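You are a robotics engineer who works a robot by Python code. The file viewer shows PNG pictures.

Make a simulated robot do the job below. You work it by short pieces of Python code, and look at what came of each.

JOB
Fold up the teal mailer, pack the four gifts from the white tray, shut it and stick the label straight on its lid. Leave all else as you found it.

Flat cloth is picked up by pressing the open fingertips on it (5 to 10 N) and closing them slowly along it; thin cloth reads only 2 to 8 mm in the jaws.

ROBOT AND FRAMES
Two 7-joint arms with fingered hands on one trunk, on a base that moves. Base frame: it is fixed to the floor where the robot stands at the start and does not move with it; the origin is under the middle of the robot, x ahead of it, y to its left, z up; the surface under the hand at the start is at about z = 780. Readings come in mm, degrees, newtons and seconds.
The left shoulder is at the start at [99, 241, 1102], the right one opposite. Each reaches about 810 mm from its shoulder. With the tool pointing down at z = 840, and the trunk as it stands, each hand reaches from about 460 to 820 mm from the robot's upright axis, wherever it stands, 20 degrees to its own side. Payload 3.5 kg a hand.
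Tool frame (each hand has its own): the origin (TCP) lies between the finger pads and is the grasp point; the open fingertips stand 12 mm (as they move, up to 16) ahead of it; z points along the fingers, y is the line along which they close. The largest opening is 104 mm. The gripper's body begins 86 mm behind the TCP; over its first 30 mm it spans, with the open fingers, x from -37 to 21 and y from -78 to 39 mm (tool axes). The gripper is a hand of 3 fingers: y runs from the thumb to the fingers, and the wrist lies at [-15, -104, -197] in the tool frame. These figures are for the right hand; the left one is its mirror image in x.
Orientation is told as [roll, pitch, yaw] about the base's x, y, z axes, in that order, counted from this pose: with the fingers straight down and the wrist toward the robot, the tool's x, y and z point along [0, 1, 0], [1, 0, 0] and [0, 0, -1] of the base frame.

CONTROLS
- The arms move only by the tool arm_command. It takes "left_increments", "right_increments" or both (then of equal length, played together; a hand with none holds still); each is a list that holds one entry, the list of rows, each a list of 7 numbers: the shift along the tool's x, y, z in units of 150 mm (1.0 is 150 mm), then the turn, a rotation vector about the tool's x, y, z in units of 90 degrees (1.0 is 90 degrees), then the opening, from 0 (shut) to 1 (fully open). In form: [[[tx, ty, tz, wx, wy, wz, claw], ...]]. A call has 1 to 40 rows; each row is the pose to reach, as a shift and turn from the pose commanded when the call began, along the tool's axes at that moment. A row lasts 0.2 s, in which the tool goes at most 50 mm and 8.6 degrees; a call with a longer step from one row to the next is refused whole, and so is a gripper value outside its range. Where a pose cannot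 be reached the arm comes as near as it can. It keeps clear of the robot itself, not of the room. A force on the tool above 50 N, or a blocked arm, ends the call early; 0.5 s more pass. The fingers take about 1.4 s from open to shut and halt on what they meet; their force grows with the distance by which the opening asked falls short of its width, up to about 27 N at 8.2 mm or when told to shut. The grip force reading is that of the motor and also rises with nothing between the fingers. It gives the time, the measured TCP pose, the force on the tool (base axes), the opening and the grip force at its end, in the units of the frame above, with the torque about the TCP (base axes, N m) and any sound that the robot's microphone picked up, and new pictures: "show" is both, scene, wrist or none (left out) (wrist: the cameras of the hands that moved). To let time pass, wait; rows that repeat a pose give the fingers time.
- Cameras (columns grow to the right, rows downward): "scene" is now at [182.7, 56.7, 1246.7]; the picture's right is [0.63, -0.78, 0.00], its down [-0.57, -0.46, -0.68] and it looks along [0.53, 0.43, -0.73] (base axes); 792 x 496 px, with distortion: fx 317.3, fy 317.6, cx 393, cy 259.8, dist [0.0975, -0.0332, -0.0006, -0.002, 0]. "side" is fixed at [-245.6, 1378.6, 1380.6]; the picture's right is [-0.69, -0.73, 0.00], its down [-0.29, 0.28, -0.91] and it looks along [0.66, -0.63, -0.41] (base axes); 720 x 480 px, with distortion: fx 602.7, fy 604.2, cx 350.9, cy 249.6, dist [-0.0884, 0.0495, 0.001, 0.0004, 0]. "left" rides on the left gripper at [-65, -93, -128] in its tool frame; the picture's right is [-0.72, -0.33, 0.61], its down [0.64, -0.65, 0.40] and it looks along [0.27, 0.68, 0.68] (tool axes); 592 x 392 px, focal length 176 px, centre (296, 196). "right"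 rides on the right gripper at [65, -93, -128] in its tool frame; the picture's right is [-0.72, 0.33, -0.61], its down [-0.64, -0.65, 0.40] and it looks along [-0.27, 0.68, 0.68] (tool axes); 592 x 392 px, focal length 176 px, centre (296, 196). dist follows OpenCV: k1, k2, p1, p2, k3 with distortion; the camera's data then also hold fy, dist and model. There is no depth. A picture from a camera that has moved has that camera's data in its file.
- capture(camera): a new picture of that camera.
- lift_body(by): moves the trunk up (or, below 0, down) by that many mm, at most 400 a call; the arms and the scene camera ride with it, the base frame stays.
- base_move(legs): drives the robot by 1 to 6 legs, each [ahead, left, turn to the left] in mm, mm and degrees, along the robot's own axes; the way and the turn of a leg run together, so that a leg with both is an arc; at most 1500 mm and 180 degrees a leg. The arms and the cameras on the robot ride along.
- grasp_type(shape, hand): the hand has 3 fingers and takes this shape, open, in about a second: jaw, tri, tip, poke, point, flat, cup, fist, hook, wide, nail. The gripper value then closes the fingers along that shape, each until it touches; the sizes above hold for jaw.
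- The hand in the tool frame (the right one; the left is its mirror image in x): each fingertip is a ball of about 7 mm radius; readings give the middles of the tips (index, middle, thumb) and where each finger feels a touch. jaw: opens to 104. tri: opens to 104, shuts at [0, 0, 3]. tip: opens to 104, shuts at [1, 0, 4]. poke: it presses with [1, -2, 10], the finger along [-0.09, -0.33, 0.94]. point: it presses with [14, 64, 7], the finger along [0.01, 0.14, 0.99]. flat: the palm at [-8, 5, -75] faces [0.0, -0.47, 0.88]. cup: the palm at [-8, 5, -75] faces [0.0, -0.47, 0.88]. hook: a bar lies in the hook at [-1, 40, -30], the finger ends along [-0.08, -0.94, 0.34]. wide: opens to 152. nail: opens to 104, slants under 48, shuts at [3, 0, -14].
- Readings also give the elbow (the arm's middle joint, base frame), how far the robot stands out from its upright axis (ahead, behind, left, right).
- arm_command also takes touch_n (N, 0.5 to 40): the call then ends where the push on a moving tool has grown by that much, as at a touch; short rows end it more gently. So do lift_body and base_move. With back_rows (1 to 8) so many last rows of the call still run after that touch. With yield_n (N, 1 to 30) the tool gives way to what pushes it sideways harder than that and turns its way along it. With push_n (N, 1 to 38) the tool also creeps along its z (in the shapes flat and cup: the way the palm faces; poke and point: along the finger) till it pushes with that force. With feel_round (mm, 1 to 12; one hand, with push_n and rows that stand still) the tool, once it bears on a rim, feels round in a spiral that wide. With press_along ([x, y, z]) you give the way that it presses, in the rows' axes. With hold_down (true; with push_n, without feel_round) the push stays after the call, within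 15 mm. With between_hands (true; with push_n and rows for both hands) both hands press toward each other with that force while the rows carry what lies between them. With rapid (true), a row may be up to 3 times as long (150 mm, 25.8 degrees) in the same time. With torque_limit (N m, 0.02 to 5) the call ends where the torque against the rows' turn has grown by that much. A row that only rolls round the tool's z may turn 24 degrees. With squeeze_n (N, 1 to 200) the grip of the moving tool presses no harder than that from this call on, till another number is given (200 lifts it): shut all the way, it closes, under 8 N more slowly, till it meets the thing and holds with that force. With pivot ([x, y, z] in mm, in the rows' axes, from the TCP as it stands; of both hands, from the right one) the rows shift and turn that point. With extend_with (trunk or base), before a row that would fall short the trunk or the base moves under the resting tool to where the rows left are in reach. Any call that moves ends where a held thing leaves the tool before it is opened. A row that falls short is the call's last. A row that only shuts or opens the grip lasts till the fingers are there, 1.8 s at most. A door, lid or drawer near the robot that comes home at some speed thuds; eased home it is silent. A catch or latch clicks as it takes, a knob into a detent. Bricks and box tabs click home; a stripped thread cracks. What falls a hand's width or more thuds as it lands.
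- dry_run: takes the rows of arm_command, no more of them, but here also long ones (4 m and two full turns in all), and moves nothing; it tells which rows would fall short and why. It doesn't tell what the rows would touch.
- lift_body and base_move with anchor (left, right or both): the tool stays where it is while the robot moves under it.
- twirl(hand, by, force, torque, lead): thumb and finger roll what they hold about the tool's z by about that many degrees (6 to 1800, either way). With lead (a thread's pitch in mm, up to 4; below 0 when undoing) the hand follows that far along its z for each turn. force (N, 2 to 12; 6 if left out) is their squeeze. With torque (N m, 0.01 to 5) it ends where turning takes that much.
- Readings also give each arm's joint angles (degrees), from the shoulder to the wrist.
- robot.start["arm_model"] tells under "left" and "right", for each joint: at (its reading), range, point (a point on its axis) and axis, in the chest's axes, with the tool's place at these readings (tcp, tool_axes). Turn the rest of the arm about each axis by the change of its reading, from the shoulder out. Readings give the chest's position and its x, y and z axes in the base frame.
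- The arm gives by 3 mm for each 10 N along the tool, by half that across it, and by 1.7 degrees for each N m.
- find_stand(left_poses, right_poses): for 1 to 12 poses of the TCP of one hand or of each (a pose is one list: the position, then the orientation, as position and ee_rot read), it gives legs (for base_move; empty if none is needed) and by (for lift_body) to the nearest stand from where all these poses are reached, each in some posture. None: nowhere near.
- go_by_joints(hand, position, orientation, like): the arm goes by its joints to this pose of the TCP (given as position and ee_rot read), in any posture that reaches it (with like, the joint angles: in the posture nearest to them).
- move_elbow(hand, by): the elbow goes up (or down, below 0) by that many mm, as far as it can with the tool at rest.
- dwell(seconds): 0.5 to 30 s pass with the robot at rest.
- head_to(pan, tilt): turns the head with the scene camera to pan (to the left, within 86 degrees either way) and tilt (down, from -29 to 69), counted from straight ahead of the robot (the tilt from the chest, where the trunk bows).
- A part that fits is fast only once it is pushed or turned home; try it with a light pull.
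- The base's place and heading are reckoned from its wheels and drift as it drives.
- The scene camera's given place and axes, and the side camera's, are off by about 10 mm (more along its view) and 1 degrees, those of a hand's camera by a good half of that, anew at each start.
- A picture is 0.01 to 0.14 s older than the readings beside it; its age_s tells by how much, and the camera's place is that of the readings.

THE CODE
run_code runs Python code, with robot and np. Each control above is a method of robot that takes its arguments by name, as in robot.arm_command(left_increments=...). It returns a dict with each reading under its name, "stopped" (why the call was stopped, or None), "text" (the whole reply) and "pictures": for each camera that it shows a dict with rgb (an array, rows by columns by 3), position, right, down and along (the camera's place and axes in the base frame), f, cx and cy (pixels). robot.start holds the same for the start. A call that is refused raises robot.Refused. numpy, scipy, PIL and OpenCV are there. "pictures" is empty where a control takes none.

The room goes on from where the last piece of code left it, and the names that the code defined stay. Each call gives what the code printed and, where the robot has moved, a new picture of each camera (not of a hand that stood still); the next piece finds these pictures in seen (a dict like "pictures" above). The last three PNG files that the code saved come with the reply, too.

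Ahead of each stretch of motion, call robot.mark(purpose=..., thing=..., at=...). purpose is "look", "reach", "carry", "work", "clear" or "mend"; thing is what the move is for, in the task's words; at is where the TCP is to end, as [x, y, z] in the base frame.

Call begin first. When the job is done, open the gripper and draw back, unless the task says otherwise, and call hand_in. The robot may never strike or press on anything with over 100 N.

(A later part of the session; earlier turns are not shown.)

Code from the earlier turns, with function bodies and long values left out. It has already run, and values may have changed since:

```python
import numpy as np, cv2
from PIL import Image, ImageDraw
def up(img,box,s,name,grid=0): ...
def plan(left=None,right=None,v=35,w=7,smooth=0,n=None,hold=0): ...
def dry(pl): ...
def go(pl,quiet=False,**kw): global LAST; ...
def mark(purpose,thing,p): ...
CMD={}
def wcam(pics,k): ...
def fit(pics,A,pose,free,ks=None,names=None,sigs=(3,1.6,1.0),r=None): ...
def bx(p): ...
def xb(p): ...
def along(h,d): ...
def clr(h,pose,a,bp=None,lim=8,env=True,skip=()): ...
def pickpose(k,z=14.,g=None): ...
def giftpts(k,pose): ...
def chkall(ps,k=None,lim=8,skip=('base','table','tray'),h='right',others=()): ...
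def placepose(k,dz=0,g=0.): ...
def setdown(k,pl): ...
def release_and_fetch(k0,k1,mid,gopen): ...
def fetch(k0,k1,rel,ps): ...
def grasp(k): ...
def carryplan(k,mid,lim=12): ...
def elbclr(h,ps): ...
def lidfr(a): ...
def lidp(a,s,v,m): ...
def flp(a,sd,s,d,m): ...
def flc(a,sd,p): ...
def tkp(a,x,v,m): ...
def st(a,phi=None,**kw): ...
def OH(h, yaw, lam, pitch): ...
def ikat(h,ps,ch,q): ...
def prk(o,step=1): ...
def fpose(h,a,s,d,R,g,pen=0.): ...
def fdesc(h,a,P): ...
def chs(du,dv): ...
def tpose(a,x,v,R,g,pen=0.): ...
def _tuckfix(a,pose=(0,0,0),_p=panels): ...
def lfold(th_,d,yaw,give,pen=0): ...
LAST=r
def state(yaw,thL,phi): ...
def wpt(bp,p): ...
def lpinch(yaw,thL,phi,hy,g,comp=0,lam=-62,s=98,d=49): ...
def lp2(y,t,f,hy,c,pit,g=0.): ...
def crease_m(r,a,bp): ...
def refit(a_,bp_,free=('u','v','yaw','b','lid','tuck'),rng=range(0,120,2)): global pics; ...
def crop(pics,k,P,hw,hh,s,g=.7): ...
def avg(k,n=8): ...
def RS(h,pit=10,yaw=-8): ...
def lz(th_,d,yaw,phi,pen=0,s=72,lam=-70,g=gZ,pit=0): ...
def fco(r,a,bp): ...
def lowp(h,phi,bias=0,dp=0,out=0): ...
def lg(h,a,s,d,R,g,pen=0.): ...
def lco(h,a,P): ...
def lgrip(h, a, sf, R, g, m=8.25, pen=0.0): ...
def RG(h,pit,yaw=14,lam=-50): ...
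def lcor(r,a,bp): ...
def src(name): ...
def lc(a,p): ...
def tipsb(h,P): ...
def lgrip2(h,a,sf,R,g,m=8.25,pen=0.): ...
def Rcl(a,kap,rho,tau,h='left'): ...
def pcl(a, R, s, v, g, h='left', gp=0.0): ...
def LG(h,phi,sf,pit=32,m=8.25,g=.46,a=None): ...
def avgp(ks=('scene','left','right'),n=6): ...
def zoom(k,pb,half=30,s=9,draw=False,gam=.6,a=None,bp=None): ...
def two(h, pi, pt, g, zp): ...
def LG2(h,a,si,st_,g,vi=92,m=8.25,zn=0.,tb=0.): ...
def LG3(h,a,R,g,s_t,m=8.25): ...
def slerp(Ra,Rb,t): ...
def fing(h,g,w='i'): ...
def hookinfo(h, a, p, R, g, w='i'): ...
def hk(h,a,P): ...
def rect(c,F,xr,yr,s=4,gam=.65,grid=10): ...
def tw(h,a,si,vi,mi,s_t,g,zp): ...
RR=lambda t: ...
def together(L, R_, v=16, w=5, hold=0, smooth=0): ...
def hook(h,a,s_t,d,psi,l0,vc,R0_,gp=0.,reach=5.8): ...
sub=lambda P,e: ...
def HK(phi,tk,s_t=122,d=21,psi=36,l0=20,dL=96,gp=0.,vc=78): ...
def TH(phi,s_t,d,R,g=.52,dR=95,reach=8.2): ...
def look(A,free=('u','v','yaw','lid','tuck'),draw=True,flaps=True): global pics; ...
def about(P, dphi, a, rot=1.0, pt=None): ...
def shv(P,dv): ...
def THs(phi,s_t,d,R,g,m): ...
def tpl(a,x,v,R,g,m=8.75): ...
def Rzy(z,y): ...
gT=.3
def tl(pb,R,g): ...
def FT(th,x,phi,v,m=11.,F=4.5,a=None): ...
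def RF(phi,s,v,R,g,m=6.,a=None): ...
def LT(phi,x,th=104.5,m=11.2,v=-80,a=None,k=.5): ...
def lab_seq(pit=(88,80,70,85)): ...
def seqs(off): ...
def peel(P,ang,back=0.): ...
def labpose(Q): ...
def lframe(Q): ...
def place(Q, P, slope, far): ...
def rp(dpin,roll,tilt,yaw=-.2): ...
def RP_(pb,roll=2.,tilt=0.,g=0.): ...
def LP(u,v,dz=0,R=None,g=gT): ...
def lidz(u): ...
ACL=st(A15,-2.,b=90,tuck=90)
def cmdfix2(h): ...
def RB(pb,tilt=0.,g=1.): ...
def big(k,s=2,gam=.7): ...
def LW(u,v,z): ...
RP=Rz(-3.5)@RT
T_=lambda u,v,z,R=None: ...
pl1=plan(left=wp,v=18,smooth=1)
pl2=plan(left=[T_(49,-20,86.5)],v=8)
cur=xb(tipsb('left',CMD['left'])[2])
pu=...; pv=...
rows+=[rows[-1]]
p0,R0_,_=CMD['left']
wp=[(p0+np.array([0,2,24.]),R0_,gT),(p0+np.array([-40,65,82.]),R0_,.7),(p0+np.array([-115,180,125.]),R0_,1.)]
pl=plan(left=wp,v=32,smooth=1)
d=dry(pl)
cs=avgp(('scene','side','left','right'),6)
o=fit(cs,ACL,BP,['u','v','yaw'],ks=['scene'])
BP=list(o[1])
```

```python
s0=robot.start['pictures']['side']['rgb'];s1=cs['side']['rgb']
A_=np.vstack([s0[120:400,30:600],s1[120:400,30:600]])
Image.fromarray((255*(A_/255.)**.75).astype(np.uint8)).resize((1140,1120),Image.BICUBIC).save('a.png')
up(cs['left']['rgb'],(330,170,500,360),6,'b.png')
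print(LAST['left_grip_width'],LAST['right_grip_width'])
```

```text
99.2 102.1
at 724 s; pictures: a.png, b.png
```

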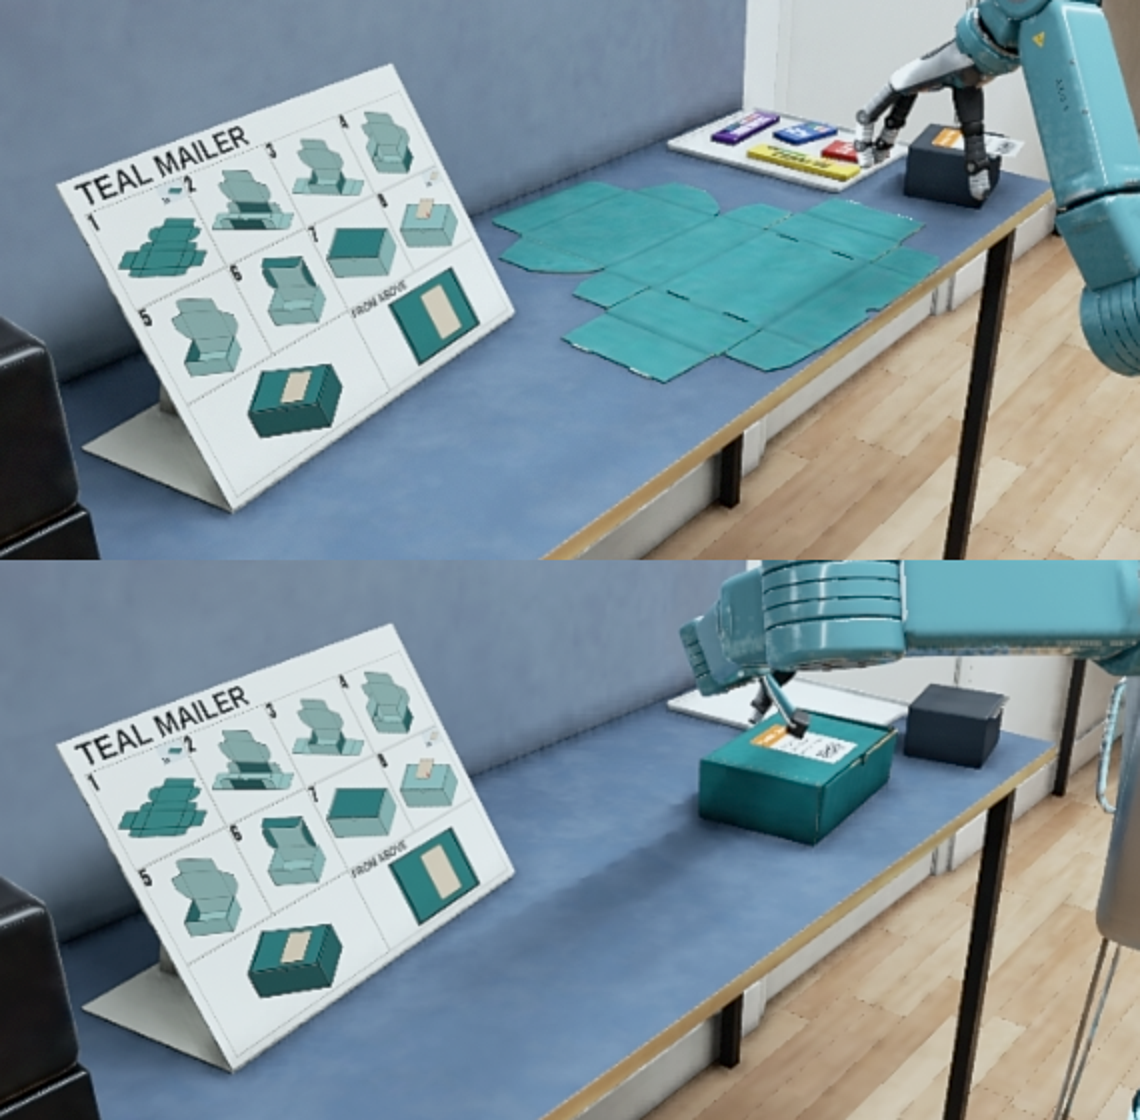

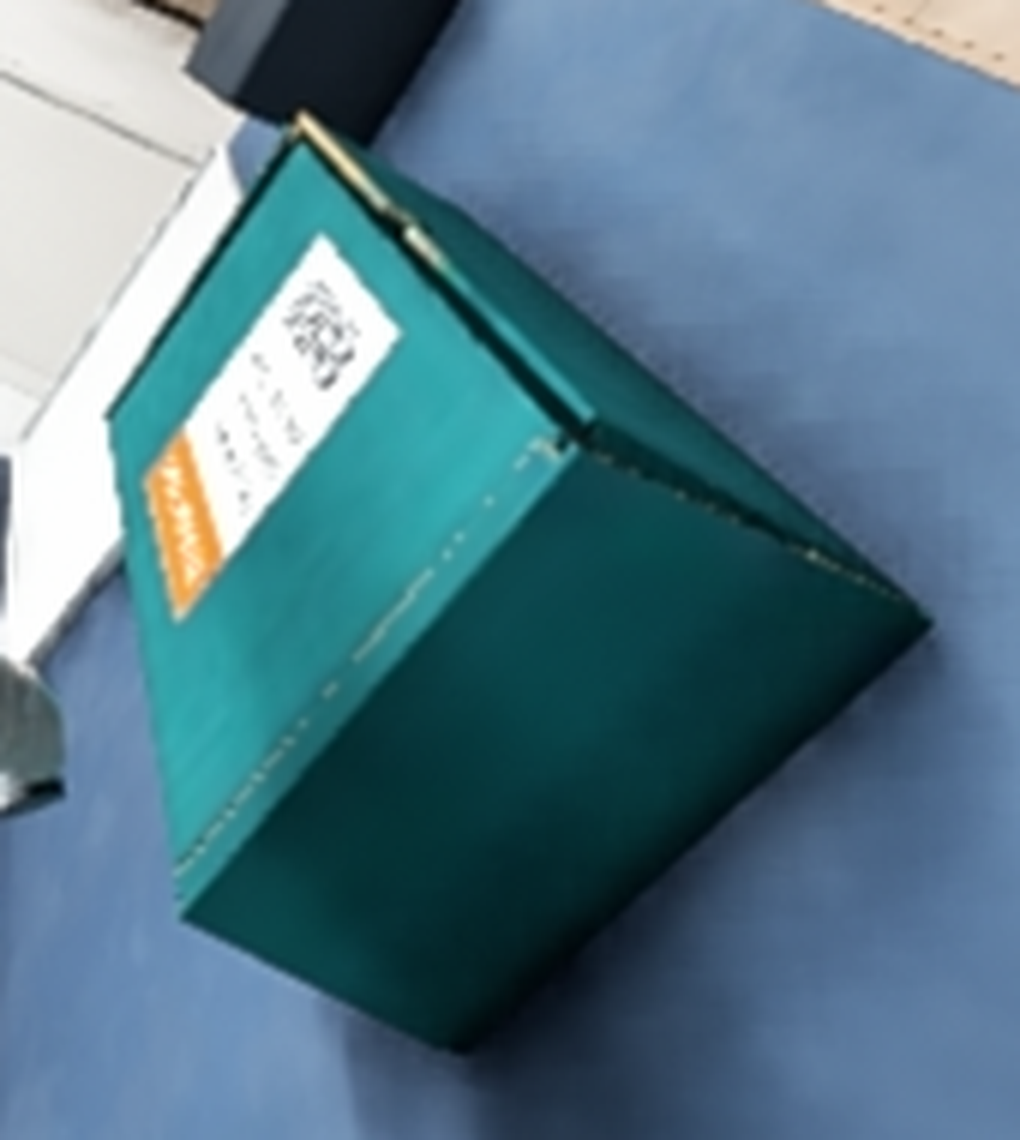

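Request:
hand_in()

```text
Handed in.
```

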